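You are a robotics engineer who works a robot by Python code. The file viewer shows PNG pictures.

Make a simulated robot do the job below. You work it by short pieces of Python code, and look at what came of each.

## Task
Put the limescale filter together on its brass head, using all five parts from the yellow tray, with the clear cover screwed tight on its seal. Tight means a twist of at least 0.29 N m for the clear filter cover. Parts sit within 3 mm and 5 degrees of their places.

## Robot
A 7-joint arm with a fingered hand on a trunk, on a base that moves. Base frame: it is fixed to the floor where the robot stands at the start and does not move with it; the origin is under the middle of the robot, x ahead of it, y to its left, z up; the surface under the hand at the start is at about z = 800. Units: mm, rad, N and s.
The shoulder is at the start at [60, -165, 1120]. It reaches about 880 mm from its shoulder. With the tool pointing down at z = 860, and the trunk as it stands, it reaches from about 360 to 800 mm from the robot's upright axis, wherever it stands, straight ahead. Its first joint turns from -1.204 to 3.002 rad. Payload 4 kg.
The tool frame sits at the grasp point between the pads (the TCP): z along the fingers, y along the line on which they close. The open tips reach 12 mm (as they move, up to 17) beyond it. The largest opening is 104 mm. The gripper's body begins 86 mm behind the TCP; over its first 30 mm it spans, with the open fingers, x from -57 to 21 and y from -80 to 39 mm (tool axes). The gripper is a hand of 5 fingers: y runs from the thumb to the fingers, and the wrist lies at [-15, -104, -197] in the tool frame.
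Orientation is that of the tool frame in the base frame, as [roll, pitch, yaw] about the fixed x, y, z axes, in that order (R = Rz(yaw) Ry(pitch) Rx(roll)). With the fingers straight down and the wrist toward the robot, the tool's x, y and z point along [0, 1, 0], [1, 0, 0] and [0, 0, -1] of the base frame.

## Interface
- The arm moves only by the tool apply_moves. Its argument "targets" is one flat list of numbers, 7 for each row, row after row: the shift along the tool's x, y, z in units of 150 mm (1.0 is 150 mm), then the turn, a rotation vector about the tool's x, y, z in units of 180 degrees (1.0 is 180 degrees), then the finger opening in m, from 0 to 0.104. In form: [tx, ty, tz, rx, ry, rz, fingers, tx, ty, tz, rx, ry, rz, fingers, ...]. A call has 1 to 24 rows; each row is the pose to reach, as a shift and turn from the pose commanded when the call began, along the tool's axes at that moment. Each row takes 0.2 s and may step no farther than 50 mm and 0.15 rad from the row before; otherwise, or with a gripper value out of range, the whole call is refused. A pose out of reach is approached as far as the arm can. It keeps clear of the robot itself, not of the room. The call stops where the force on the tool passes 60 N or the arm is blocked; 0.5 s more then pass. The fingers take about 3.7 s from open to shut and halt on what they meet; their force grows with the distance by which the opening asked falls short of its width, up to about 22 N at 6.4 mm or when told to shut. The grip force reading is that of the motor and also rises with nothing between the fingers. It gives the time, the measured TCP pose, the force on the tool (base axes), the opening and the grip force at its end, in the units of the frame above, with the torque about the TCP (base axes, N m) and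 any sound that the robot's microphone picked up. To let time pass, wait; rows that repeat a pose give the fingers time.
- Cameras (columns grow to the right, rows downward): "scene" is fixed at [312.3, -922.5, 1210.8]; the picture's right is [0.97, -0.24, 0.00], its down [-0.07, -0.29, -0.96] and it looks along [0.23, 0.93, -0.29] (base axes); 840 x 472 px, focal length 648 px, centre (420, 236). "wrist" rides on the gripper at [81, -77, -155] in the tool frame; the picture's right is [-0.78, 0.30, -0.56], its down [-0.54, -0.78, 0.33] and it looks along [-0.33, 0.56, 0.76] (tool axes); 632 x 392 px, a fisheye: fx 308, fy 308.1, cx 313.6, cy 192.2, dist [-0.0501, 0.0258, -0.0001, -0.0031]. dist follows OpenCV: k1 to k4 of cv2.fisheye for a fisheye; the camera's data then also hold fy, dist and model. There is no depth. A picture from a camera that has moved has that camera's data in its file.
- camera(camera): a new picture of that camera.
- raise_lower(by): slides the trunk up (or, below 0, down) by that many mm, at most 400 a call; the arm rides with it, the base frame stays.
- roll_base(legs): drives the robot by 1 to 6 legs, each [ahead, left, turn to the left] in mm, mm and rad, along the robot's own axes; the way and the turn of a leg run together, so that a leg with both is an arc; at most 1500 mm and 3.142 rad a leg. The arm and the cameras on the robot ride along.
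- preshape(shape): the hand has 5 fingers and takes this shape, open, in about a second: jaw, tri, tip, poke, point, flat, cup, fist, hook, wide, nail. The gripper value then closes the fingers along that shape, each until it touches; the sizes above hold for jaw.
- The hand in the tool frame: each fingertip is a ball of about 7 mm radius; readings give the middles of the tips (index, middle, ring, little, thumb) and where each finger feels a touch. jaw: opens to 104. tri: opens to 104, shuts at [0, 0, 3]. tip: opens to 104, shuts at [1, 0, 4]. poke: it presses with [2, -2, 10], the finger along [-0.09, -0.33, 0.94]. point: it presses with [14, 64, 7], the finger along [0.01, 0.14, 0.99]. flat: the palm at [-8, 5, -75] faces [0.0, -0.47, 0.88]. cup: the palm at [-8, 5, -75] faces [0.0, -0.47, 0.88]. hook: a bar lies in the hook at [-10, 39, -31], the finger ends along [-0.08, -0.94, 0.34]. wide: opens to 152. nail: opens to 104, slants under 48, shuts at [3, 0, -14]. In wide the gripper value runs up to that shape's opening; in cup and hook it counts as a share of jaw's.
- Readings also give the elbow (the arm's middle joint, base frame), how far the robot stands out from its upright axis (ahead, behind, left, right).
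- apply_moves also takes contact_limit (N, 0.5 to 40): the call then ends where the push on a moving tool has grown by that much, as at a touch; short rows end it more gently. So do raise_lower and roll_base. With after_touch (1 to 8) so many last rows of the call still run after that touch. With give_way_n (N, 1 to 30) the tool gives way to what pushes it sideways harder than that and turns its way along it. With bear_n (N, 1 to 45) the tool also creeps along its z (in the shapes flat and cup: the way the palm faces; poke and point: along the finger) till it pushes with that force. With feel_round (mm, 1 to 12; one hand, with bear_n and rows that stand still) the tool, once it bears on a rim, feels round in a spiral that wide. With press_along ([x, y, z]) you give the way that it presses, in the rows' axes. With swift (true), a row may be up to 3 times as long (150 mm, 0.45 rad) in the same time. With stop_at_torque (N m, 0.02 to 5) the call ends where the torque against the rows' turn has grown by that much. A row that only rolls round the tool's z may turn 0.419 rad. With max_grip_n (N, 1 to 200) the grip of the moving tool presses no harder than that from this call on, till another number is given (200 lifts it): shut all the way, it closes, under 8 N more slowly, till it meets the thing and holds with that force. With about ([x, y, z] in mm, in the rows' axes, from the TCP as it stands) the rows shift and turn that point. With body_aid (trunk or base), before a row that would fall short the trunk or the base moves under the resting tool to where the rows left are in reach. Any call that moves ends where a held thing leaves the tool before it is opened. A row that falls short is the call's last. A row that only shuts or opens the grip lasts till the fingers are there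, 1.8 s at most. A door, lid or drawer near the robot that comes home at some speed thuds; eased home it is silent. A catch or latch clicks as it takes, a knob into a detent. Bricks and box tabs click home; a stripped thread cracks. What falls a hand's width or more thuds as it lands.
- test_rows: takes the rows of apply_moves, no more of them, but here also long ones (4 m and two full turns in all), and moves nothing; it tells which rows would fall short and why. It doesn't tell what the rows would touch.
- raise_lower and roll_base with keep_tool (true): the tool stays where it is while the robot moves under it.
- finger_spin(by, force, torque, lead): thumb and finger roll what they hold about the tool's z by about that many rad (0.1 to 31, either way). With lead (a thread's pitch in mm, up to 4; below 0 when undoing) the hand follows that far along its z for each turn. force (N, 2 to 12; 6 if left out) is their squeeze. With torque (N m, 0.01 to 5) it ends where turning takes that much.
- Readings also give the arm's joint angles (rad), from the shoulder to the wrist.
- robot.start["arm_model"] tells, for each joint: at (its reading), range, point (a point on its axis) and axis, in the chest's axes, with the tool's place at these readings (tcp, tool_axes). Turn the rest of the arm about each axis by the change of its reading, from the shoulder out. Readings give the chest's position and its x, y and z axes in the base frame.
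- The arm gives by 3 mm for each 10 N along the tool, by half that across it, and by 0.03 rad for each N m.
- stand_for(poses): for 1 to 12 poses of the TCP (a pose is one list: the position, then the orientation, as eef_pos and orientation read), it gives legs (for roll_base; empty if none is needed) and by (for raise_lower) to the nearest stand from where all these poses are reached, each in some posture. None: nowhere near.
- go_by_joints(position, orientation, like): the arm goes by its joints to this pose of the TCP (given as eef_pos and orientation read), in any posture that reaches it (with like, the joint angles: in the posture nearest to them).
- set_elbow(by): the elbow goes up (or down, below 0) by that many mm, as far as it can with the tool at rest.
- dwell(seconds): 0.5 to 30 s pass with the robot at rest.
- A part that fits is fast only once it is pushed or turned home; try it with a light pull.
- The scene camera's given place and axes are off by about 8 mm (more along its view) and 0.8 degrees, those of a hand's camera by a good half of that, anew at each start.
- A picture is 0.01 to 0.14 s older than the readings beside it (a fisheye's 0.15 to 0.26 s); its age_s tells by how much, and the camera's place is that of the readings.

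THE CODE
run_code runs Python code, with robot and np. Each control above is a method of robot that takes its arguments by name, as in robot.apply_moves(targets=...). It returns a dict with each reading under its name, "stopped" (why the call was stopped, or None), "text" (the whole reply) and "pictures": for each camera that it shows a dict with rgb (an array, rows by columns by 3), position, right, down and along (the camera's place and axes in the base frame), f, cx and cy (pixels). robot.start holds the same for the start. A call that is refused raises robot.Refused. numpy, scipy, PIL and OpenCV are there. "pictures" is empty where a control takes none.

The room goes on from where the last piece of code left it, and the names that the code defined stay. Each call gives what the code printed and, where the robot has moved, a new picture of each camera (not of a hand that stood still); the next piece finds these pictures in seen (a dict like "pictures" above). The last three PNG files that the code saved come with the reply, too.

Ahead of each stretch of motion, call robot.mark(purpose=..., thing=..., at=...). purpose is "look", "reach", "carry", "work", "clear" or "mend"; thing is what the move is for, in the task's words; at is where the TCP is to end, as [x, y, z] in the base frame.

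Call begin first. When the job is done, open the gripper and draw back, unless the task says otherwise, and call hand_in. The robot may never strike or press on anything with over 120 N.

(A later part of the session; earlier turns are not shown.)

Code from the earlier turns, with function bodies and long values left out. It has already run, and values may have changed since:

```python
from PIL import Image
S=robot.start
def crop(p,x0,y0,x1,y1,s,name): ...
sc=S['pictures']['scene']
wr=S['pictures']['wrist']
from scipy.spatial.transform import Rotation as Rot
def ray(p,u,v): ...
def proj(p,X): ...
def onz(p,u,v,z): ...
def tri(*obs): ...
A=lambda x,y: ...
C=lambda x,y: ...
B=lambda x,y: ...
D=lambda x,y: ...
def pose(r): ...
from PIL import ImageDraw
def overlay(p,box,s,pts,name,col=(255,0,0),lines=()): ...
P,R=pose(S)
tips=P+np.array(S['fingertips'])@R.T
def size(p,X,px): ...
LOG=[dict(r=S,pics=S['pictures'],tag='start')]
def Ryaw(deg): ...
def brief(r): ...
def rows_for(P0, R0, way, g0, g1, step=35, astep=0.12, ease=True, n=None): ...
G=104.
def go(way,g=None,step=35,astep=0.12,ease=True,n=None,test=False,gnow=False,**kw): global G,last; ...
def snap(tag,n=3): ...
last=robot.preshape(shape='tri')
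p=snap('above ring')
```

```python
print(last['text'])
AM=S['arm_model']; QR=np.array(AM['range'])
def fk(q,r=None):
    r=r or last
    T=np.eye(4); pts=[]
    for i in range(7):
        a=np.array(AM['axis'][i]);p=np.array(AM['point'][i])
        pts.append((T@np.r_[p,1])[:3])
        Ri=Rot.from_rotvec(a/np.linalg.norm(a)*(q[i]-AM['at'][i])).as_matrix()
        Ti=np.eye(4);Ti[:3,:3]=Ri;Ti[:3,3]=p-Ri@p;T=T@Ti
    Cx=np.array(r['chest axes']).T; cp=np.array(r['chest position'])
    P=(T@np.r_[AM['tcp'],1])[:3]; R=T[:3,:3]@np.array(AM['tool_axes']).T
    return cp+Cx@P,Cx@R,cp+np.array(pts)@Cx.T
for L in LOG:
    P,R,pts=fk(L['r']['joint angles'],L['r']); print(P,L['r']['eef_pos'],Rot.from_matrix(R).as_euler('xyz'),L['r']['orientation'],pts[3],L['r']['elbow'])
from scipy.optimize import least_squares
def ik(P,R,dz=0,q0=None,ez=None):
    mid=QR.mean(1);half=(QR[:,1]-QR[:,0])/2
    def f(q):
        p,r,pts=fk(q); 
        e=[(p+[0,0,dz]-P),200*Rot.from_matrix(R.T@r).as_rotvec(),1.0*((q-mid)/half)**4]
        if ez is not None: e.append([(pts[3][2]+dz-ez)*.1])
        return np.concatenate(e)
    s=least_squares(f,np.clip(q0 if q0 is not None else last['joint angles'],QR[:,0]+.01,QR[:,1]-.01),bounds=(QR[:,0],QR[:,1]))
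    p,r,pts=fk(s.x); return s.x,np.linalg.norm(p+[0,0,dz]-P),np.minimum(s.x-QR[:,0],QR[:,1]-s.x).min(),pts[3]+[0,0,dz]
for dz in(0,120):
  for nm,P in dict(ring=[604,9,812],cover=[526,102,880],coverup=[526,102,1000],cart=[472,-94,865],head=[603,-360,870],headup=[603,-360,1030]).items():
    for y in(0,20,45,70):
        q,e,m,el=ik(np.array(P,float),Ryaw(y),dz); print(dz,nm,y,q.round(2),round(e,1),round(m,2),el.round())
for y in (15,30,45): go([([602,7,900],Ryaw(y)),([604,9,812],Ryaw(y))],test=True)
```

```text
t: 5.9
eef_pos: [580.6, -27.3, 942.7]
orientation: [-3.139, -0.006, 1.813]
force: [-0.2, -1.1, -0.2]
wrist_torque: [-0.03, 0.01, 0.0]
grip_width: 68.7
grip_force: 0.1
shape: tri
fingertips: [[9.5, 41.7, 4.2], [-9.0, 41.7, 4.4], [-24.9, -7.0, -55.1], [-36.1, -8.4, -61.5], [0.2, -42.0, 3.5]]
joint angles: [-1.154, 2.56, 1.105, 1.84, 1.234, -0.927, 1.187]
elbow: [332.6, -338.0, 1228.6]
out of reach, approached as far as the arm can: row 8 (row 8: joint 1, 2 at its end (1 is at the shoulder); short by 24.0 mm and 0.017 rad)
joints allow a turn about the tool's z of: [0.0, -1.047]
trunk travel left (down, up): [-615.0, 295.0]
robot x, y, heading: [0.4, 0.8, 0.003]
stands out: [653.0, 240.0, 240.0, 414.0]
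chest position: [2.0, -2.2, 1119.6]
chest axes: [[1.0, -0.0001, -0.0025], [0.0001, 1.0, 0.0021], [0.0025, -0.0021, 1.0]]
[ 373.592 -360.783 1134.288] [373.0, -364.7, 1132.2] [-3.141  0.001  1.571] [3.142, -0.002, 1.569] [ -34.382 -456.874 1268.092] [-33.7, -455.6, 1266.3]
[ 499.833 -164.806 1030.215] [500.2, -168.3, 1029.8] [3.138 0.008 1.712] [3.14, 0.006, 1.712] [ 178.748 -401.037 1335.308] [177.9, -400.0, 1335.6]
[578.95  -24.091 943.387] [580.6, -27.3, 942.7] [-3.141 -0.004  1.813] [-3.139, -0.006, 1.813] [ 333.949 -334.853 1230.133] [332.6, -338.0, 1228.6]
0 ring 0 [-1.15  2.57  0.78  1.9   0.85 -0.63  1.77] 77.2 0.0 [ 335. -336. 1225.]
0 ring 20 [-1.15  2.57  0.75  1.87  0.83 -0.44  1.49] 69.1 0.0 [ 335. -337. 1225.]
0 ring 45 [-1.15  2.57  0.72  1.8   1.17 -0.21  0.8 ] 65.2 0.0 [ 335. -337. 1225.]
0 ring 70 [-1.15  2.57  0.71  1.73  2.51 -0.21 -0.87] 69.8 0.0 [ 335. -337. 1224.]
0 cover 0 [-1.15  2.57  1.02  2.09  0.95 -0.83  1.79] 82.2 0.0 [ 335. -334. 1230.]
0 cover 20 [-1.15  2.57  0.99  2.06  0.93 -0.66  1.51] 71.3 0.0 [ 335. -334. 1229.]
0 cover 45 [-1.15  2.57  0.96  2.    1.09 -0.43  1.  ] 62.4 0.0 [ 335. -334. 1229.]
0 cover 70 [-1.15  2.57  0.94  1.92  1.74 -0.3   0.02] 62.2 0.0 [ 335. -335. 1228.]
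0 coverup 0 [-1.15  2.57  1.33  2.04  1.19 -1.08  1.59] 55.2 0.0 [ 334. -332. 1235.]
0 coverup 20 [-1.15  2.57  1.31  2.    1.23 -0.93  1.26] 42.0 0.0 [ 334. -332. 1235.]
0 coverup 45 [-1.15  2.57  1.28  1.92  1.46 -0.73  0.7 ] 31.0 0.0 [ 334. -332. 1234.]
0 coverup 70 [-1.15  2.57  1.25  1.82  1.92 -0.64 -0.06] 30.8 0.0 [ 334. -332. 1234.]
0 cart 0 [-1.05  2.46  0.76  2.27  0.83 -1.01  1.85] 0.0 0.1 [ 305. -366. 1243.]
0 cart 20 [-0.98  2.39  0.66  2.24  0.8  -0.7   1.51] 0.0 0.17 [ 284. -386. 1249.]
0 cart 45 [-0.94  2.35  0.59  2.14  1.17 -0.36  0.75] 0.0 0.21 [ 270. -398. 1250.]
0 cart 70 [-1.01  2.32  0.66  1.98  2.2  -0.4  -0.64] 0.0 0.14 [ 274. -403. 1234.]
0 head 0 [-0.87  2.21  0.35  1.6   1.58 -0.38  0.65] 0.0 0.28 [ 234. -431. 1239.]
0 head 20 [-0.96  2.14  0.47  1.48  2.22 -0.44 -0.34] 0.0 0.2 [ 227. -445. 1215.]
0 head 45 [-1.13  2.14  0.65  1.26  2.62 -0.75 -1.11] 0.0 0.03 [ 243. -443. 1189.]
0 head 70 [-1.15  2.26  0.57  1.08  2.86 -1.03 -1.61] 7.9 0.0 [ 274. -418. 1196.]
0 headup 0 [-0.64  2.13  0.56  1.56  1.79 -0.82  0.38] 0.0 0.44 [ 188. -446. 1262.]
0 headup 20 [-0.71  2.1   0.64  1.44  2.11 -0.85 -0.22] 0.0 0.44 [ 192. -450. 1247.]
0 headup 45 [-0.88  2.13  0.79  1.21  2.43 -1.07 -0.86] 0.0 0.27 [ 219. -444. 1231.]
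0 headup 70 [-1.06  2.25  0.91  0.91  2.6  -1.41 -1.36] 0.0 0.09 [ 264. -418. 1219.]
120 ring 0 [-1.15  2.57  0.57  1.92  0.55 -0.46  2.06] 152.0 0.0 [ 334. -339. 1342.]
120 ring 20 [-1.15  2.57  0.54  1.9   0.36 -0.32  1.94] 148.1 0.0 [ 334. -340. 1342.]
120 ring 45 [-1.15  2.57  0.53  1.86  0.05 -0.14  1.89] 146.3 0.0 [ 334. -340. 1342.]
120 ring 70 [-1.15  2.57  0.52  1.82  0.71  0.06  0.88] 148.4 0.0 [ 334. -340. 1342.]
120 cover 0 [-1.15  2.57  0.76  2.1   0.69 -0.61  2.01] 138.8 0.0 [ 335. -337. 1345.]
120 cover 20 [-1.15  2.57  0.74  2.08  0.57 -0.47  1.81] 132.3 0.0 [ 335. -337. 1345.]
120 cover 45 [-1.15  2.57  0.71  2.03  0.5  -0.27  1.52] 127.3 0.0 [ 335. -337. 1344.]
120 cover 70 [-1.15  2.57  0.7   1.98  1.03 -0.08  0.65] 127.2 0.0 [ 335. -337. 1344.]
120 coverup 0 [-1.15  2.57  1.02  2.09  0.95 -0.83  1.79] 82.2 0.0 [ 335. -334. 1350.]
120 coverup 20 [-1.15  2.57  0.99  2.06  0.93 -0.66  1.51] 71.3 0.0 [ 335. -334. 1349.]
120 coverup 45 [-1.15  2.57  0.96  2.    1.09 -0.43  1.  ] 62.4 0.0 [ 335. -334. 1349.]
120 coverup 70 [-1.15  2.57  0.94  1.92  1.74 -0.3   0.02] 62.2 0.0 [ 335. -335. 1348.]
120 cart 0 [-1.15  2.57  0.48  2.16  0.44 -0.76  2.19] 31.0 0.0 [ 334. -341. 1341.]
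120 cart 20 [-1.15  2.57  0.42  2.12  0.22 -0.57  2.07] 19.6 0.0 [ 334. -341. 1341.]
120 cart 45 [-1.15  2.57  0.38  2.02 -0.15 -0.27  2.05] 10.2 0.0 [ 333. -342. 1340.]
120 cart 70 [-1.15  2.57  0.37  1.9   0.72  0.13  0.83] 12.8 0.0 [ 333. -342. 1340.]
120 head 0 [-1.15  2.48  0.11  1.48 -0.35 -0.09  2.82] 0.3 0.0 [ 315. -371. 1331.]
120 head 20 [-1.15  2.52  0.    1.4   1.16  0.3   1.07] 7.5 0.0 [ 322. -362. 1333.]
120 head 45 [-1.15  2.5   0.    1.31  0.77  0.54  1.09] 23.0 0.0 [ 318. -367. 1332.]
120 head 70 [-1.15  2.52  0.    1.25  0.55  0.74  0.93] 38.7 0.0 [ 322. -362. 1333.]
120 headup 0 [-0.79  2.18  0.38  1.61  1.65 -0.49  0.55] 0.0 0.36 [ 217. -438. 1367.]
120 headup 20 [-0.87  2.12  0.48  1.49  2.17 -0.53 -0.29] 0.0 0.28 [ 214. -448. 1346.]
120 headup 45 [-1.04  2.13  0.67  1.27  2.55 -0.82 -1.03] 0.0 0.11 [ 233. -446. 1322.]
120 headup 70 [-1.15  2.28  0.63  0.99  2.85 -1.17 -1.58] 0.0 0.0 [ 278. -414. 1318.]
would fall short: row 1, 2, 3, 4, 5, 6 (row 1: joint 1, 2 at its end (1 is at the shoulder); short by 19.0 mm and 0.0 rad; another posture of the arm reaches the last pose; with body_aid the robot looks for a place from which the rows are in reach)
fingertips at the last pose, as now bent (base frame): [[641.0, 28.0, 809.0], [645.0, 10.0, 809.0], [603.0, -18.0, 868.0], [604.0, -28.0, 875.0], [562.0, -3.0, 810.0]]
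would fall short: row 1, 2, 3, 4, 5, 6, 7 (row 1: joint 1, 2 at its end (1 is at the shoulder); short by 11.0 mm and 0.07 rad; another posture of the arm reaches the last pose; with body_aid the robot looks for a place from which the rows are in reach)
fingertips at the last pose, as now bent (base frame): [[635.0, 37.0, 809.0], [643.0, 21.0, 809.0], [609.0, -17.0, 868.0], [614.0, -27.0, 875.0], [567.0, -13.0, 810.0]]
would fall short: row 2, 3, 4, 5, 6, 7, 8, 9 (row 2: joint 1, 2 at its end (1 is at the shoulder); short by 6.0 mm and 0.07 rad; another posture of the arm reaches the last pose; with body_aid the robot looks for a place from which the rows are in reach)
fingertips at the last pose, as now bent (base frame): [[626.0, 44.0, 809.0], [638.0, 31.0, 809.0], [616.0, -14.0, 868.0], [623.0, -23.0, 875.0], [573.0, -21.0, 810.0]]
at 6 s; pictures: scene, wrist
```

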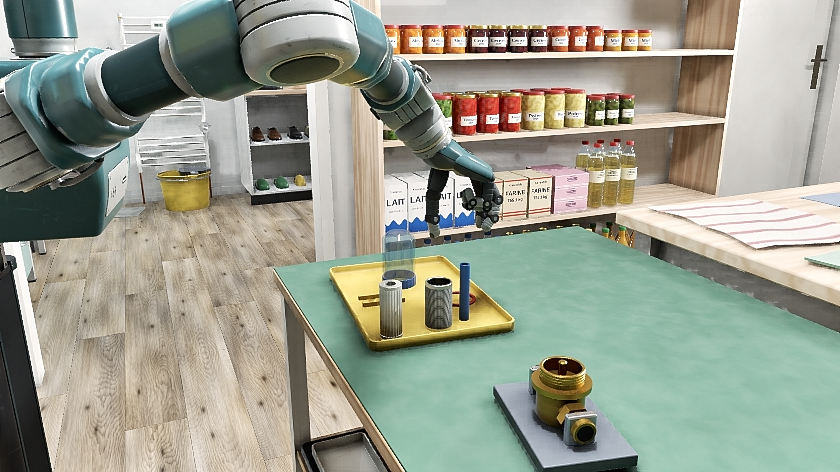

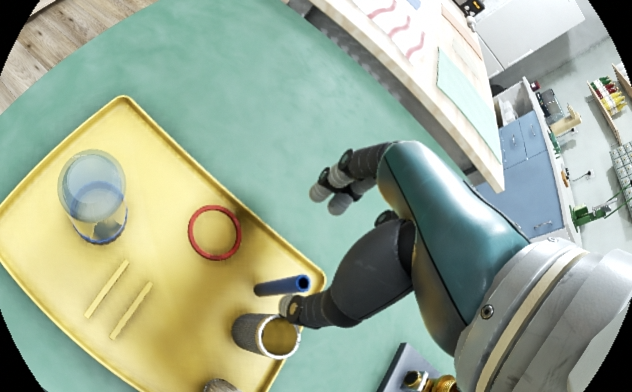

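```python
PL=dict(ring=[604,9,812],cover=[526,102,875],coverup=[526,102,1000],cart=[472,-94,865],tube=[590,-64,870],head=[603,-360,865],headup=[603,-360,1040])
for dz,dy in((-150,0),(-200,0),(-250,0),(0,180),(-100,120)):
  for nm,P in PL.items():
    s=f'{dz} {dy} {nm:8s}'
    for y in((-30,0,20,45)):
        q,e,m,el=ik(np.array(P,float)-[0,dy,0],Ryaw(y),dz); s+=f' | {y}: e{e:.0f} m{m:.2f}'
        if y==20: qq=q;ee=el
    print(s,qq.round(2),ee.round())
print('other')
for dz in (0,):
  for nm,P in PL.items():
    s=f'{dz} {nm:8s}'
    for y in((-30,0,20,45)):
        q,e,m,el=ik(np.array(P,float),Ryaw(y),dz,q0=[1.5,.6,-1.5,1.8,1,-.5,1]); s+=f' | {y}: e{e:.0f} m{m:.2f}'
        if y==20: qq=q;ee=el
    print(s,qq.round(2),ee.round())
eul=lambda R:[float(a) for a in Rot.from_matrix(R).as_euler('xyz')]
print(robot.stand_for(poses=[list(P)+eul(Ryaw(15)) for P in PL.values()])['text'])
```

```text
-150 0 ring     | -30: e50 m0.00 | 0: e28 m0.00 | 20: e16 m0.00 | 45: e10 m0.00 [-1.15  2.57  1.13  1.77  1.31 -0.82  1.01] [ 335. -333. 1082.]
-150 0 cover    | -30: e75 m0.00 | 0: e53 m0.00 | 20: e40 m0.00 | 45: e29 m0.00 [-1.15  2.57  1.38  1.98  1.28 -0.98  1.21] [ 333. -332. 1086.]
-150 0 coverup  | -30: e77 m0.00 | 0: e54 m0.00 | 20: e42 m0.00 | 45: e32 m0.00 [-1.05  2.57  1.57  1.86  1.51 -1.13  1.05] [ 318. -331. 1117.]
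-150 0 cart     | -30: e0 m0.05 | 0: e0 m0.21 | 20: e0 m0.29 | 45: e0 m0.33 [-0.69  2.28  0.87  2.21  1.46 -0.87  1.02] [ 220. -411. 1141.]
-150 0 tube     | -30: e11 m0.00 | 0: e0 m0.02 | 20: e0 m0.08 | 45: e0 m0.10 [-0.94  2.49  1.02  1.77  1.57 -0.85  0.8 ] [ 295. -356. 1126.]
-150 0 head     | -30: e0 m0.36 | 0: e0 m0.44 | 20: e0 m0.43 | 45: e0 m0.26 [-0.72  2.1   0.61  1.45  2.12 -0.81 -0.22] [ 194. -451. 1095.]
-150 0 headup   | -30: e0 m0.28 | 0: e0 m0.35 | 20: e0 m0.35 | 45: e0 m0.28 [-0.69  2.21  0.95  1.14  2.11 -1.26 -0.23] [ 208. -426. 1129.]
-200 0 ring     | -30: e45 m0.00 | 0: e23 m0.00 | 20: e11 m0.00 | 45: e5 m0.00 [-1.15  2.57  1.27  1.73  1.4  -0.96  0.92] [ 334. -332. 1034.]
-200 0 cover    | -30: e74 m0.00 | 0: e51 m0.00 | 20: e38 m0.00 | 45: e27 m0.00 [-1.15  2.57  1.51  1.94  1.36 -1.08  1.13] [ 333. -331. 1039.]
-200 0 coverup  | -30: e81 m0.00 | 0: e58 m0.00 | 20: e46 m0.00 | 45: e37 m0.00 [-0.96  2.57  1.57  1.8   1.61 -1.14  0.99] [ 303. -331. 1090.]
-200 0 cart     | -30: e0 m0.06 | 0: e0 m0.22 | 20: e0 m0.30 | 45: e0 m0.34 [-0.63  2.27  0.96  2.15  1.63 -0.96  0.9 ] [ 208. -413. 1099.]
-200 0 tube     | -30: e12 m0.00 | 0: e0 m0.02 | 20: e0 m0.08 | 45: e0 m0.10 [-0.9   2.49  1.1   1.71  1.68 -0.95  0.71] [ 287. -355. 1088.]
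-200 0 head     | -30: e0 m0.35 | 0: e0 m0.43 | 20: e0 m0.46 | 45: e0 m0.29 [-0.69  2.11  0.7   1.4   2.11 -0.94 -0.21] [ 192. -448. 1053.]
-200 0 headup   | -30: e0 m0.22 | 0: e0 m0.28 | 20: e0 m0.28 | 45: e0 m0.17 [-0.71  2.29  1.07  0.97  2.1  -1.39 -0.27] [ 224. -407. 1093.]
-250 0 ring     | -30: e44 m0.00 | 0: e21 m0.00 | 20: e10 m0.00 | 45: e5 m0.00 [-1.15  2.57  1.41  1.68  1.46 -1.08  0.84] [ 333. -332.  987.]
-250 0 cover    | -30: e76 m0.00 | 0: e53 m0.00 | 20: e40 m0.00 | 45: e30 m0.00 [-1.1   2.57  1.57  1.89  1.45 -1.13  1.07] [ 326. -331. 1003.]
-250 0 coverup  | -30: e86 m0.00 | 0: e64 m0.00 | 20: e52 m0.00 | 45: e44 m0.00 [-0.87  2.57  1.57  1.74  1.7  -1.14  0.93] [ 288. -331. 1060.]
-250 0 cart     | -30: e0 m0.06 | 0: e0 m0.22 | 20: e0 m0.29 | 45: e0 m0.34 [-0.6   2.27  1.05  2.07  1.76 -1.07  0.81] [ 201. -411. 1057.]
-250 0 tube     | -30: e15 m0.00 | 0: e0 m0.01 | 20: e0 m0.06 | 45: e0 m0.09 [-0.86  2.5   1.17  1.64  1.76 -1.05  0.63] [ 282. -351. 1048.]
-250 0 head     | -30: e0 m0.34 | 0: e0 m0.41 | 20: e0 m0.43 | 45: e0 m0.31 [-0.68  2.14  0.8   1.32  2.11 -1.07 -0.21] [ 195. -442. 1012.]
-250 0 headup   | -30: e0 m0.14 | 0: e0 m0.19 | 20: e0 m0.16 | 45: e3 m0.00 [-0.74  2.4   1.19  0.74  2.06 -1.54 -0.33] [ 245. -378. 1059.]
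0 180 ring     | -30: e14 m0.00 | 0: e0 m0.00 | 20: e0 m0.01 | 45: e0 m0.00 [-1.15  2.46  0.58  1.7   1.13 -0.33  1.04] [ 315. -369. 1216.]
0 180 cover    | -30: e13 m0.00 | 0: e0 m0.04 | 20: e0 m0.10 | 45: e0 m0.13 [-1.04  2.46  0.76  2.05  0.98 -0.66  1.35] [ 305. -366. 1244.]
0 180 coverup  | -30: e0 m0.00 | 0: e0 m0.12 | 20: e0 m0.18 | 45: e0 m0.22 [-0.84  2.39  0.92  2.04  1.45 -0.82  0.98] [ 261. -385. 1284.]
0 180 cart     | -30: e0 m0.28 | 0: e0 m0.31 | 20: e0 m0.40 | 45: e0 m0.50 [-0.54  1.96  0.15  2.11  1.24 -0.45  0.63] [ 147. -476. 1223.]
0 180 tube     | -30: e0 m0.13 | 0: e0 m0.21 | 20: e0 m0.22 | 45: e0 m0.10 [-0.93  2.29  0.47  1.73  1.63 -0.34  0.45] [ 257. -413. 1244.]
0 180 head     | -30: e0 m0.21 | 0: e0 m0.07 | 20: e5 m0.00 | 45: e25 m0.00 [-1.15  2.11  0.46  0.9   2.86 -0.75 -1.11] [ 234. -451. 1177.]
0 180 headup   | -30: e0 m0.45 | 0: e0 m0.37 | 20: e0 m0.18 | 45: e8 m0.00 [-0.97  2.11  0.79  0.74  2.42 -1.16 -0.84] [ 224. -448. 1213.]
-100 120 ring     | -30: e7 m0.00 | 0: e0 m0.06 | 20: e0 m0.10 | 45: e0 m0.09 [-1.04  2.47  0.79  1.77  1.39 -0.59  0.87] [ 305. -364. 1147.]
-100 120 cover    | -30: e23 m0.00 | 0: e0 m0.00 | 20: e0 m0.04 | 45: e0 m0.09 [-0.98  2.52  1.04  2.01  1.32 -0.88  1.18] [ 306. -346. 1171.]
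-100 120 coverup  | -30: e22 m0.00 | 0: e0 m0.00 | 20: e0 m0.06 | 45: e0 m0.10 [-0.84  2.51  1.21  1.88  1.65 -1.07  0.91] [ 278. -349. 1205.]
-100 120 cart     | -30: e0 m0.24 | 0: e0 m0.25 | 20: e0 m0.31 | 45: e0 m0.46 [-0.46  2.02  0.42  2.2   1.46 -0.71  0.65] [ 146. -466. 1151.]
-100 120 tube     | -30: e0 m0.12 | 0: e0 m0.23 | 20: e0 m0.26 | 45: e0 m0.25 [-0.83  2.3   0.69  1.79  1.67 -0.63  0.52] [ 247. -407. 1169.]
-100 120 head     | -30: e0 m0.43 | 0: e0 m0.40 | 20: e0 m0.25 | 45: e0 m0.02 [-0.9   2.04  0.61  1.12  2.38 -0.86 -0.69] [ 200. -461. 1109.]
-100 120 headup   | -30: e0 m0.39 | 0: e0 m0.44 | 20: e0 m0.35 | 45: e0 m0.04 [-0.8   2.16  0.88  0.84  2.24 -1.28 -0.6 ] [ 215. -437. 1151.]
other
0 ring     | -30: e0 m0.50 | 0: e0 m0.71 | 20: e0 m0.87 | 45: e0 m0.94 [ 1.18  0.52 -1.36  1.64  0.77 -1.14  0.83] [ 344. -315. 1006.]
0 cover    | -30: e0 m0.44 | 0: e0 m0.59 | 20: e0 m0.67 | 45: e0 m0.72 [ 1.47  0.36 -1.6   1.84  0.86 -1.28  1.23] [ 385. -265. 1085.]
0 coverup  | -30: e0 m0.45 | 0: e0 m0.62 | 20: e0 m0.69 | 45: e0 m0.73 [ 1.82  0.36 -1.62  1.82  1.21 -1.28  1.2 ] [ 377. -264. 1199.]
0 cart     | -30: e0 m0.31 | 0: e0 m0.25 | 20: e0 m0.27 | 45: e0 m0.37 [ 1.23  1.   -1.38  2.24  0.85 -1.2   0.97] [ 252. -438. 1056.]
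0 tube     | -30: e0 m0.50 | 0: e0 m0.69 | 20: e0 m0.71 | 45: e0 m0.82 [ 1.29  0.74 -1.36  1.8   0.94 -1.14  0.77] [ 316. -378. 1051.]
0 head     | -30: e0 m0.77 | 0: e0 m0.91 | 20: e0 m1.02 | 45: e0 m0.82 [ 1.    1.16 -0.95  1.48  1.42 -0.99 -0.13] [ 195. -468. 1047.]
0 headup   | -30: e0 m0.56 | 0: e0 m0.74 | 20: e0 m0.75 | 45: e0 m0.62 [ 1.63  1.17 -1.3   1.43  1.61 -1.25 -0.09] [ 212. -468. 1135.]
legs: []
by: 0.0
at 6 s; pictures: scene, wrist
```

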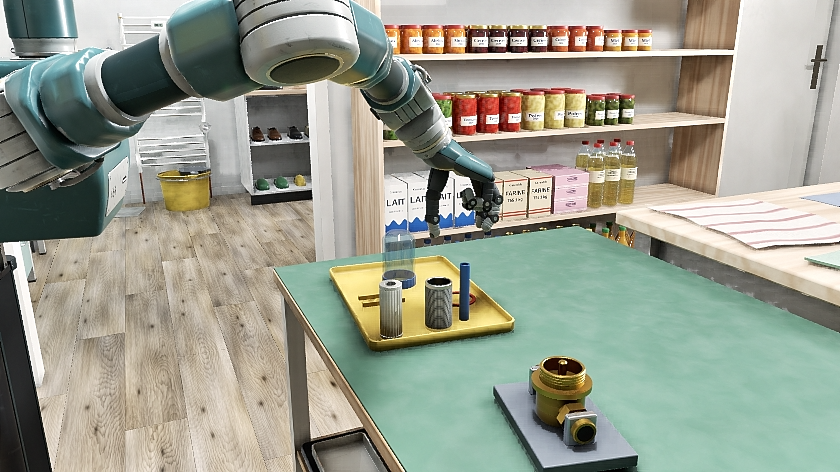

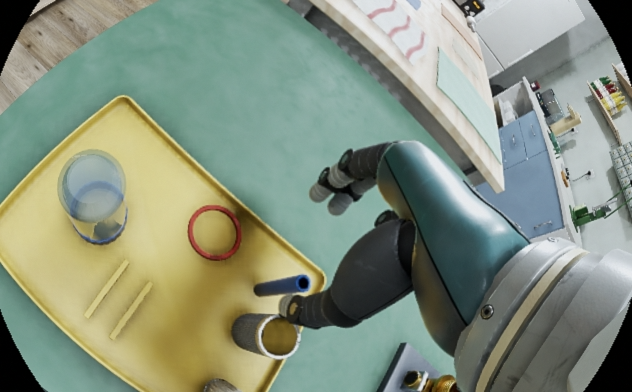

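```python
q0=np.array(last['joint angles'])
for Pt in ([598,4,960],[590,-10,1000]):
    q1,e,m,el=ik(np.array(Pt,float),Ryaw(15),0,q0=[1.5,.6,-1.5,1.8,1,-.5,1]); print(q1,e,m,el)
    for s in np.linspace(0,1,11):
        P,R,pts=fk(q0+(q1-q0)*s); print(round(s,1),P.round(),R[:,2].round(2),pts[3].round())
# where is the switch possible with the tool at rest (upper arm along joint 1)?
for Pt in ([500,-200,1000],[520,-250,1000],[480,-150,1000],[450,-150,1000],[560,-300,1000]):
    def f(q):
        p,r,pts=fk(q); return np.concatenate([p-Pt,200*Rot.from_matrix(Ryaw(15).T@r).as_rotvec(),[1000*(q[1]-np.pi/2),q[0]*.01]])
    s=least_squares(f,[0,1.57,0,2,1.5,-.7,.5],bounds=(QR[:,0],QR[:,1])); print(Pt,s.x.round(2),fk(s.x)[0].round())
```

```text
[ 1.628  0.554 -1.531  1.731  1.101 -1.247  0.99 ] 0.00012654553114951116 0.7602284076728161 [ 360.518 -325.144 1137.195]
0.0 [579. -24. 943.] [-0.  0. -1.] [ 334. -335. 1230.]
0.1 [ 615. -195. 1001.] [ 0.1  -0.12 -0.99] [ 263. -392. 1271.]
0.2 [ 595. -344. 1039.] [ 0.13 -0.16 -0.98] [ 187. -440. 1274.]
0.3 [ 550. -448. 1034.] [ 0.13 -0.1  -0.99] [ 122. -475. 1241.]
0.4 [ 514. -491.  989.] [ 0.12  0.03 -0.99] [  84. -497. 1183.]
0.5 [ 510. -471.  930.] [ 0.11  0.2  -0.97] [  82. -503. 1116.]
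0.6 [ 535. -397.  886.] [ 0.07  0.34 -0.94] [ 117. -494. 1058.]
0.7 [ 571. -290.  874.] [-0.    0.42 -0.91] [ 178. -469. 1026.]
0.8 [ 596. -172.  892.] [-0.07  0.39 -0.92] [ 251. -431. 1029.]
0.9 [603. -68. 925.] [-0.09  0.24 -0.97] [ 317. -382. 1068.]
1.0 [598.   4. 960.] [-0.  0. -1.] [ 361. -325. 1137.]
[ 1.734  0.595 -1.548  1.757  1.203 -1.264  0.968] 0.00012895937206282643 0.7428741480204095 [ 350.318 -337.183 1167.195]
0.0 [579. -24. 943.] [-0.  0. -1.] [ 334. -335. 1230.]
0.1 [ 613. -193. 1004.] [ 0.1  -0.12 -0.99] [ 263. -391. 1273.]
0.2 [ 593. -340. 1047.] [ 0.13 -0.16 -0.98] [ 185. -438. 1278.]
0.3 [ 549. -441. 1046.] [ 0.13 -0.09 -0.99] [ 119. -474. 1247.]
0.4 [ 514. -482. 1006.] [ 0.14  0.05 -0.99] [  81. -496. 1190.]
0.5 [ 512. -462.  953.] [ 0.13  0.22 -0.97] [  81. -503. 1124.]
0.6 [ 538. -390.  915.] [ 0.09  0.37 -0.93] [ 116. -495. 1068.]
0.7 [ 572. -285.  910.] [ 0.01  0.44 -0.9 ] [ 178. -473. 1040.]
0.8 [ 594. -173.  932.] [-0.06  0.41 -0.91] [ 250. -438. 1048.]
0.9 [597. -75. 966.] [-0.08  0.25 -0.96] [ 313. -392. 1093.]
1.0 [ 590.  -10. 1000.] [-0.  0. -1.] [ 350. -337. 1167.]
[500, -200, 1000] [-1.15  1.58  1.31  2.29  1.32 -0.89  0.59] [ 461. -231.  994.]
[520, -250, 1000] [-1.15  1.58  1.31  2.17  1.39 -0.89  0.44] [ 484. -272.  994.]
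[480, -150, 1000] [-1.15  1.59  1.3   2.41  1.25 -0.87  0.73] [ 438. -193.  994.]
[450, -150, 1000] [-1.15  1.58  1.34  2.46  1.27 -0.95  0.76] [ 418. -186.  994.]
[560, -300, 1000] [-1.15  1.59  1.28  2.02  1.45 -0.83  0.28] [ 514. -319.  994.]
at 6 s; pictures: none, as the robot has not moved
```

```python
robot.mark(purpose='mend',thing='arm posture (shoulder joints at their ends) to reach the red seal ring',at=[598,4,990])
go([([540,-110,1005],Ryaw(12))],g=68)
Pt=[598.,4.,990.]
q1,e,m,el=ik(np.array(Pt),Ryaw(15),0,q0=[1.5,.6,-1.5,1.8,1,-.5,1])
try:
    last=robot.go_by_joints(position=Pt,orientation=eul(Ryaw(15)),like=[float(a) for a in q1]); print(last['text'])
except robot.Refused as e: print('refused',e)
p=snap('posture')
```

```text
t: 7.2
eef_pos: [539.0, -108.2, 1006.3]
orientation: [-3.14, -0.002, 1.778]
force: [-0.6, 0.0, 0.6]
wrist_torque: [-0.04, -0.02, -0.02]
grip_width: 68.8
grip_force: 0.1
shape: tri
fingertips: [[9.5, 41.7, 4.2], [-9.0, 41.7, 4.4], [-24.9, -7.0, -55.1], [-36.1, -8.4, -61.5], [0.2, -42.0, 3.5]]
joint angles: [-0.909, 2.321, 1.025, 2.011, 1.395, -0.974, 1.045]
joints allow a turn about the tool's z of: [1.047, -1.92]
t: 12.6
eef_pos: [599.0, 4.6, 990.3]
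orientation: [-3.137, -0.001, 1.837]
force: [0.7, 0.6, 0.0]
wrist_torque: [0.0, -0.01, 0.01]
grip_width: 68.8
grip_force: 0.0
shape: tri
fingertips: [[9.5, 41.7, 4.2], [-9.0, 41.7, 4.4], [-24.9, -7.0, -55.1], [-36.1, -8.4, -61.5], [0.2, -42.0, 3.5]]
joint angles: [1.672, 0.539, -1.501, 1.716, 1.154, -1.292, 0.963]
elbow: [360.7, -322.0, 1153.1]
trunk travel left (down, up): [-615.0, 295.0]
robot x, y, heading: [0.4, 0.8, 0.003]
stands out: [672.0, 240.0, 240.0, 390.0]
chest position: [3.9, -2.4, 1119.8]
chest axes: [[1.0, 0.0, -0.003], [0.0, 1.0, 0.0018], [0.003, -0.0018, 1.0]]
LOG 3 posture
at 13 s; pictures: scene, wrist
```

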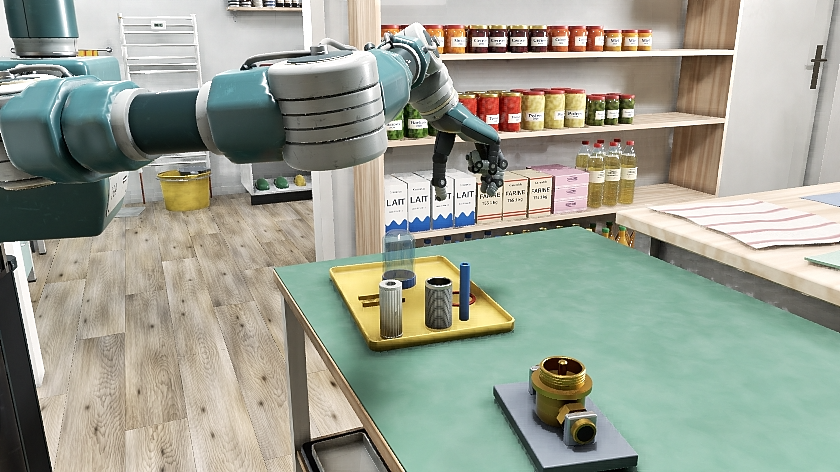

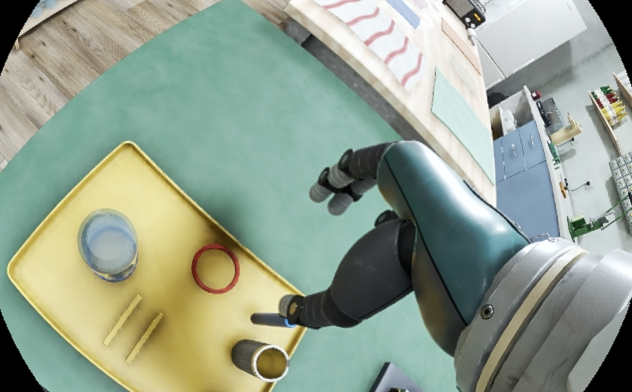

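```python
def montage(items,name,s,w,h,cols):
    # items: (pic,x0,y0)
    rows=int(np.ceil(len(items)/cols)); M=Image.new('RGB',(cols*w*s,rows*h*s))
    for i,(p,x0,y0) in enumerate(items):
        M.paste(Image.fromarray(p['rgb']).crop((x0,y0,x0+w,y0+h)).resize((w*s,h*s),Image.BICUBIC),((i%cols)*w*s,(i//cols)*h*s))
    M.save(name)
W=lambda i:LOG[i]['pics']['wrist']; Sc=lambda i:LOG[i]['pics']['scene']
montage([(Sc(1),380,175),(Sc(2),415,208),(Sc(3),420,170)],'a.png',11,110,35,1)
montage([(W(0),305,155),(W(1),300,165),(W(3),300,170),(W(0),260,300),(W(1),265,290),(W(3),265,285)],'b.png',8,60,50,3)
for i in range(4):
    P,R=pose(LOG[i]['r']); w=W(i)
    print(R.T@(w['position']-P),R.T@w['right'],R.T@w['along'])
```

```text
[  80.267  -78.506 -153.908] [-0.775  0.298 -0.557] [-0.333  0.555  0.762]
[  81.219  -78.782 -153.716] [-0.776  0.296 -0.556] [-0.333  0.557  0.761]
[  80.     -78.208 -154.721] [-0.776  0.296 -0.556] [-0.333  0.557  0.761]
[  81.093  -77.826 -152.863] [-0.774  0.296 -0.559] [-0.335  0.558  0.759]
at 13 s; pictures: a.png, b.png
```

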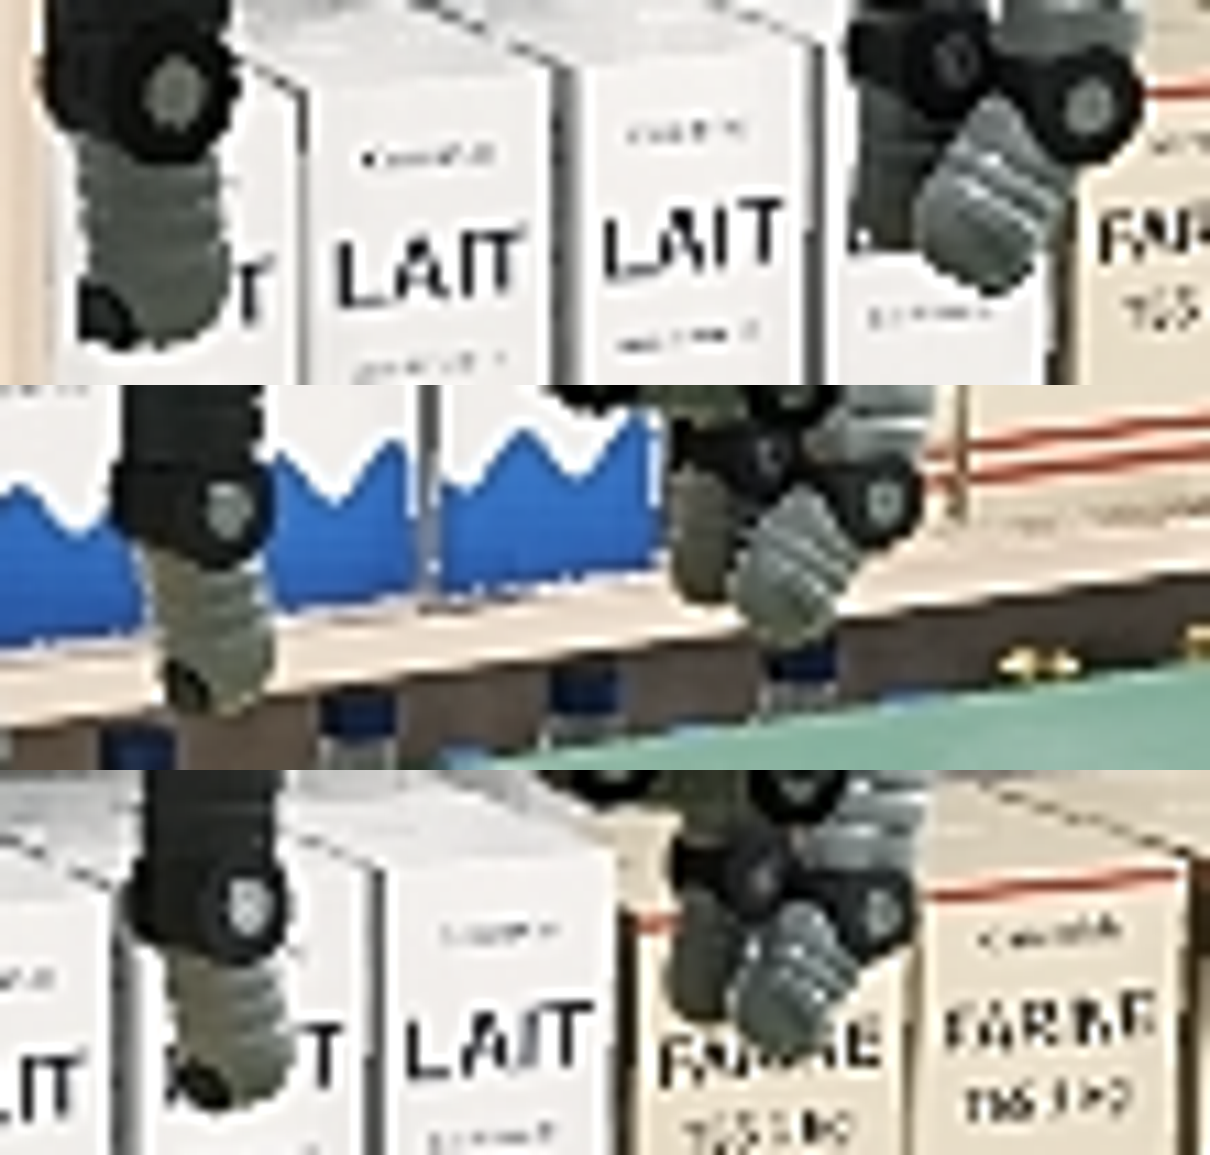

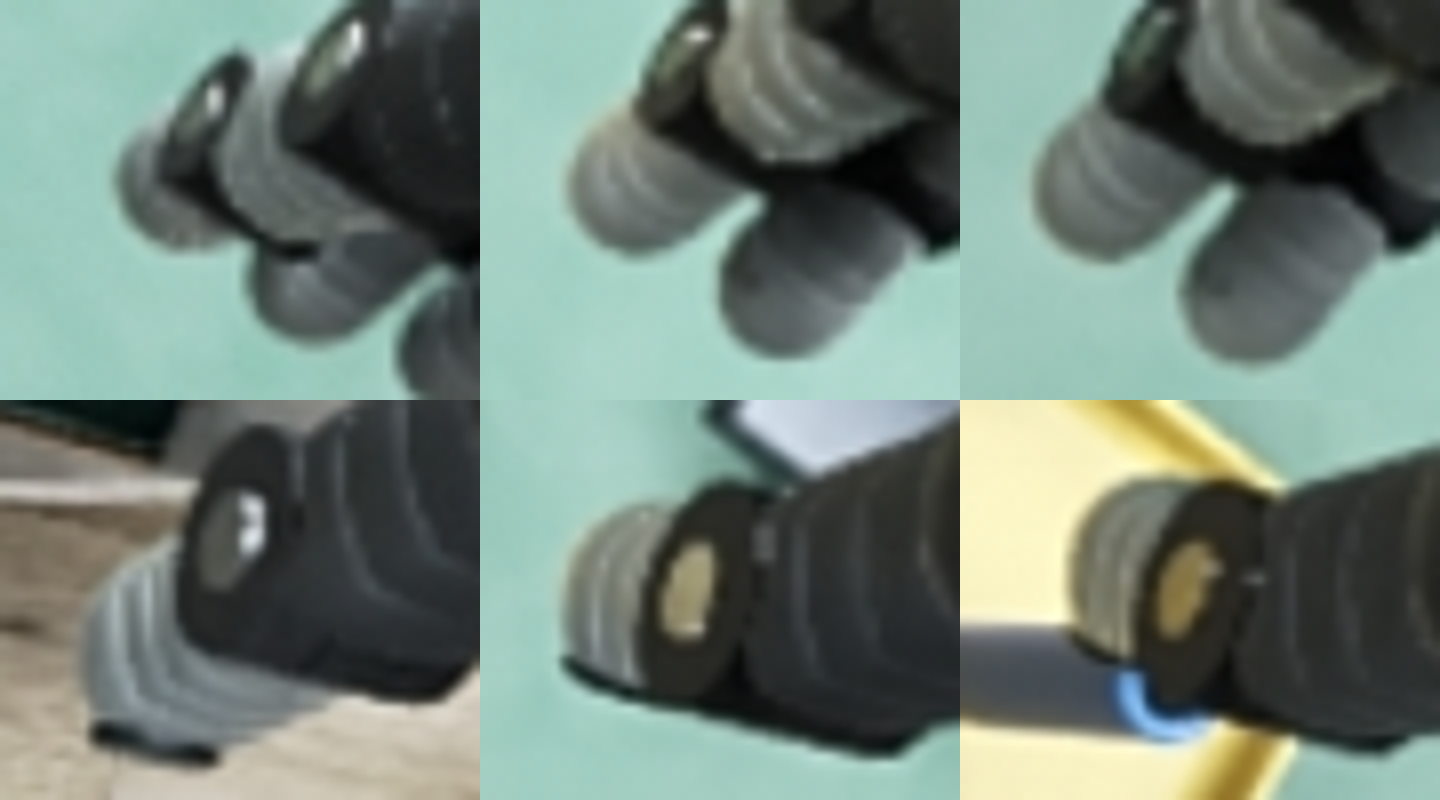

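```python
def camT(p):
    Rm=np.array([p['right'],p['down'],p['along']]).T
    U,_,Vt=np.linalg.svd(Rm); return np.array(p['position'],float),U@Vt
CAL=dict(scene=np.zeros(6),wrist=np.zeros(6))
def corr(p,d=None):
    nm='wrist' if p.get('model')=='fisheye' else 'scene'
    d=CAL[nm] if d is None else d[nm]
    o,Rm=camT(p); o=o+Rm@d[:3]; Rm=Rm@Rot.from_rotvec(d[3:]).as_matrix()
    q=dict(p); q.update(position=o,right=Rm[:,0],down=Rm[:,1],along=Rm[:,2]); return q
def mount():
    ts=[];rs=[]
    for L in LOG:
        P,R=pose(L['r']);o,Rm=camT(L['pics']['wrist']); ts.append(Rm.T@(P-o)); rs.append(Rm.T@R)
    return np.mean(ts,0),Rot.from_matrix(rs).mean().as_matrix()
MT=mount()
def tool(i):
    o,Rm=camT(LOG[i]['pics']['wrist']); return o+Rm@MT[0],Rm@MT[1]
def px(x0,y0,s): return lambda x,y:(x0+x/s,y0+y/s)
TIP=[] # (log,cam,finger,uv)
f=px(250,0,6);TIP+=[(0,'scene',4,f(160,847)),(0,'scene',2,f(1032,832)),(0,'scene',3,f(1042,705))]
f=px(380,175,11);TIP+=[(1,'scene',4,f(160,280)),(1,'scene',1,f(978,232))]
f=px(415,208,11);TIP+=[(2,'scene',4,f(217,270)),(2,'scene',1,f(787,212))]
f=px(420,170,11);TIP+=[(3,'scene',4,f(236,282)),(3,'scene',1,f(780,235))]
f=px(305,155,8);TIP+=[(0,'wrist',0,f(183,183)),(0,'wrist',1,f(316,278)),(0,'wrist',4,px(260,300,8)(165,265))]
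f=px(300,165,8);TIP+=[(1,'wrist',0,f(158,185)),(1,'wrist',1,f(308,290)),(1,'wrist',4,px(265,290,8)(170,197))]
f=px(300,170,8);TIP+=[(3,'wrist',0,f(144,191)),(3,'wrist',1,f(292,294)),(3,'wrist',4,px(265,285,8)(195,172))]
OBS=[] # (name,log,cam,uv,sigma)
def add(i,c,f,sig=0.4,**k):
    for n,v in k.items(): OBS.append((n,i,c,f(*v),sig))
add(0,'scene',px(320,215,6),tube=(870,295),mesh=(712,401),cart=(425,411),r1b=(231,489),r2b=(257,532),r2a=(509,500))
add(0,'wrist',px(0,15,6),tube=(747,296),mesh=(681,462),cart=(535,651),ring=(597,345),r1a=(329,449),r1b=(191,603),r2a=(390,489),r2b=(252,649))
add(1,'wrist',px(0,40,4.5),tube=(906,500),mesh=(831,691),cart=(691,946),ring=(689,445),r1a=(400,533),r1b=(257,708),r2a=(467,596),r2b=(329,775))
add(2,'wrist',px(60,120,4),tube=(971,653),mesh=(877,867),ring=(619,451),r1a=(266,565),r1b=(105,787),r2a=(362,651),r2b=(208,873))
add(0,'scene',px(480,340,7),pin=(579,152),rim=(579,186),p1=(97,324),p2=(447,893),p3=(1103,805))
add(0,'wrist',px(190,120,9),pin=(680,332),rim=(665,350),p1=(107,425),p2=(745,875),p3=(925,525))
def ba(verbose=True):
    global PT,MT
    MT=mount()
    names=sorted({o[0] for o in OBS})
    X0=[tri(*[(corr(LOG[o[1]]['pics'][o[2]]),*o[3]) for o in OBS if o[0]==n])[0] for n in names]
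    keys={(o[1],o[2]) for o in OBS}|{(t[0],t[1]) for t in TIP}
    tp=[tool(i)[0]+tool(i)[1]@np.array(LOG[i]['r']['fingertips'][k]) for i,c,k,uv in TIP]
    def res(x):
        d=dict(scene=x[:6],wrist=x[6:12]); X=dict(zip(names,x[12:].reshape(-1,3)))
        cs={k:corr(LOG[k[0]]['pics'][k[1]],d) for k in keys}
        e=[(proj(cs[(i,c)],X[n])[0]-uv)/s for n,i,c,uv,s in OBS]
        e+=[(proj(cs[(i,c)],t)[0]-uv)/(1.0 if c=='wrist' else 0.7) for (i,c,k,uv),t in zip(TIP,tp)]
        e+=[x[:3]/10,x[3:6]/.015,x[6:9]/4,x[9:12]/.008]
        return np.concatenate(e)
    s=least_squares(res,np.r_[CAL['scene'],CAL['wrist'],np.ravel(X0)],x_scale='jac',loss='soft_l1')
    CAL['scene']=s.x[:6];CAL['wrist']=s.x[6:12];PT=dict(zip(names,s.x[12:].reshape(-1,3)))
    sd=np.sqrt(np.diag(np.linalg.inv(s.jac.T@s.jac)))
    print(CAL,sd[:12])
    for j,n in enumerate(names): print(n,PT[n].round(1),sd[12+3*j:15+3*j].round(1))
    e=s.fun[:-12].reshape(-1,2); print('rms',np.sqrt((e**2).mean()))
    if verbose:
        for o,r in zip(OBS+TIP,e):
            if np.abs(r).max()>1.2 or not isinstance(o[0],str): print(o[:3],r.round(1))
ba()
```

```text
{'scene': array([-14.807,  -0.85 ,   3.621,   0.005,  -0.001,   0.006]), 'wrist': array([ 2.619, -1.309, -9.931,  0.007, -0.01 ,  0.003])} [1.301 1.511 2.498 0.002 0.002 0.004 0.728 0.938 0.811 0.004 0.003 0.002]
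cart [463.4 -83.7 885.1] [0.6 0.6 0.9]
mesh [536.4 -71.6 876. ] [0.6 0.5 0.7]
p1 [ 548.9 -270.1  815.2] [1.2 1.  1.2]
p2 [ 542.1 -426.6  815.3] [1.5 1.  1.4]
p3 [ 640.2 -431.3  814.9] [1.7 1.  1.6]
pin [ 594.6 -350.9  882.9] [1.3 0.9 1.2]
r1a [506.1  64.9 810.2] [0.7 0.7 2.6]
r1b [438.4  58.9 812.4] [0.7 0.7 1.2]
r2a [508.   34.7 811. ] [0.7 0.6 1. ]
r2b [440.7  29.1 811.6] [0.7 0.7 1.1]
rim [ 594.6 -351.2  877.1] [1.3 0.9 1.2]
ring [593.1  20.4 808.2] [1.  0.5 1.8]
tube [580.6 -55.2 893.5] [0.7 0.5 0.7]
rms 0.6855360308984337
('r2a', 0, 'scene') [-2.3  0.3]
('r1a', 0, 'wrist') [-0.2 -1.2]
('r2a', 0, 'wrist') [-0.2 -1.5]
('r1a', 1, 'wrist') [0.4 1.5]
('r1b', 1, 'wrist') [-0.3  2. ]
('r2a', 1, 'wrist') [1.5 0.4]
('r2b', 1, 'wrist') [-0.1  2. ]
('tube', 2, 'wrist') [ 0.5 -1.3]
(0, 'scene', 4) [-0.4  0.1]
(0, 'scene', 2) [ 1.  -0.1]
(0, 'scene', 3) [-0.5  0.3]
(1, 'scene', 4) [-0.5 -0.4]
(1, 'scene', 1) [ 0.6 -1.8]
(2, 'scene', 4) [0.3 0. ]
(2, 'scene', 1) [-0.4 -0.2]
(3, 'scene', 4) [0.3 0.9]
(3, 'scene', 1) [0.3 0.5]
(0, 'wrist', 0) [0.6 1.3]
(0, 'wrist', 1) [-0.2  0.3]
(0, 'wrist', 4) [ 0.8 -0.6]
(1, 'wrist', 0) [ 0.2 -0.4]
(1, 'wrist', 1) [ 0.6 -1.1]
(1, 'wrist', 4) [-0.6  1.8]
(3, 'wrist', 0) [-1. -1.]
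(3, 'wrist', 1) [-0.2 -0.3]
(3, 'wrist', 4) [-0.6  1. ]
at 13 s; pictures: none, as the robot has not moved
```

```python
from scipy.ndimage import map_coordinates
def samp(img,uv):
    uv=np.asarray(uv); sh=uv.shape[:-1]; uv=uv.reshape(-1,2)
    return np.stack([map_coordinates(img[...,k].astype(float),[uv[:,1]-.5,uv[:,0]-.5],order=1,mode='nearest') for k in range(3)],-1).reshape(*sh,3)
def circ(c,r,n=72,R=np.eye(3)):
    a=np.linspace(0,2*np.pi,n+1); return np.array(c)+r*np.stack([np.cos(a),np.sin(a),0*a],1)@R.T
def ringfit(p,c,r=25):
    c=np.array(c,float)
    for it in range(3):
        pts=[];ws=[]
        rr=np.linspace(r-8,r+8,65)
        for a in np.linspace(0,2*np.pi,72,endpoint=False):
            u=np.array([np.cos(a),np.sin(a),0]); col=samp(p['rgb'],proj(p,c+rr[:,None]*u))
            red=(col[:,0]-col[:,1]); bg=np.linspace(red[:4].mean(),red[-4:].mean(),65); red=red-bg
            if red.max()<35: continue
            w=np.clip(red-.3*red.max(),0,None); pts.append(c+u*(w@rr)/w.sum()); ws.append((red>.5*red.max()).sum()*.25)
        pts=np.array(pts)
        s=least_squares(lambda x:np.hypot(pts[:,0]-x[0],pts[:,1]-x[1])-x[2],[c[0],c[1],r],loss='soft_l1',f_scale=.3)
        c[:2]=s.x[:2];r=s.x[2]
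    return c,r,np.median(ws),len(pts),s.fun.std()
robot.mark(purpose='reach',thing='red seal ring',at=[593,20,816])
go([([593,20,930],Ryaw(15)),([593,20,860],Ryaw(15))],g=68,contact_limit=None) if False else go([([593,20,930],Ryaw(15)),([593,20,860],Ryaw(15))],g=68)
p=snap('near ring')
for i in range(5): print(i,ringfit(corr(W(i)),PT['ring']))
print(ringfit(corr(Sc(1)),PT['ring']))
print(tool(4))
crop(W(4),220,150,400,340,6,'a.png'); crop(Sc(4),370,180,530,340,7,'b.png')
```

```text
t: 14.0
eef_pos: [592.4, 20.3, 858.7]
orientation: [3.138, 0.001, 1.827]
force: [-1.0, 0.4, -0.1]
wrist_torque: [0.0, -0.01, 0.01]
grip_width: 68.8
grip_force: 0.2
shape: tri
fingertips: [[9.5, 41.7, 4.2], [-9.0, 41.7, 4.4], [-24.9, -7.0, -55.1], [-36.1, -8.4, -61.5], [0.2, -42.0, 3.5]]
joint angles: [1.464, 0.504, -1.618, 1.724, 0.88, -1.154, 1.119]
joints allow a turn about the tool's z of: [2.618, -2.618]
LOG 4 near ring
0 (array([593.728,  20.655, 808.198]), np.float64(26.685365213249487), np.float64(7.25), 72, np.float64(0.16044201004829328))
1 (array([594.129,  20.953, 808.198]), np.float64(26.716738009233154), np.float64(6.0), 72, np.float64(0.13354394794833457))
2 (array([594.089,  20.349, 808.198]), np.float64(26.628975782498415), np.float64(5.0), 72, np.float64(0.1321777163026957))
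3 (array([596.871,  20.579, 808.198]), np.float64(26.637396690551192), np.float64(5.25), 72, np.float64(0.1295079353156316))
4 (array([593.366,  21.44 , 808.198]), np.float64(25.85872198928313), np.float64(4.75), 72, np.float64(0.14097669205724167))
(array([592.968,  19.244, 808.198]), np.float64(27.230891697255082), np.float64(7.25), 27, np.float64(0.9104356740603377))
(array([594.66 ,  20.914, 860.318]), array([[-0.254,  0.967,  0.005],
       [ 0.967,  0.254, -0.002],
       [-0.003,  0.005, -1.   ]]))
at 14 s; pictures: scene, wrist, a.png, b.png
```

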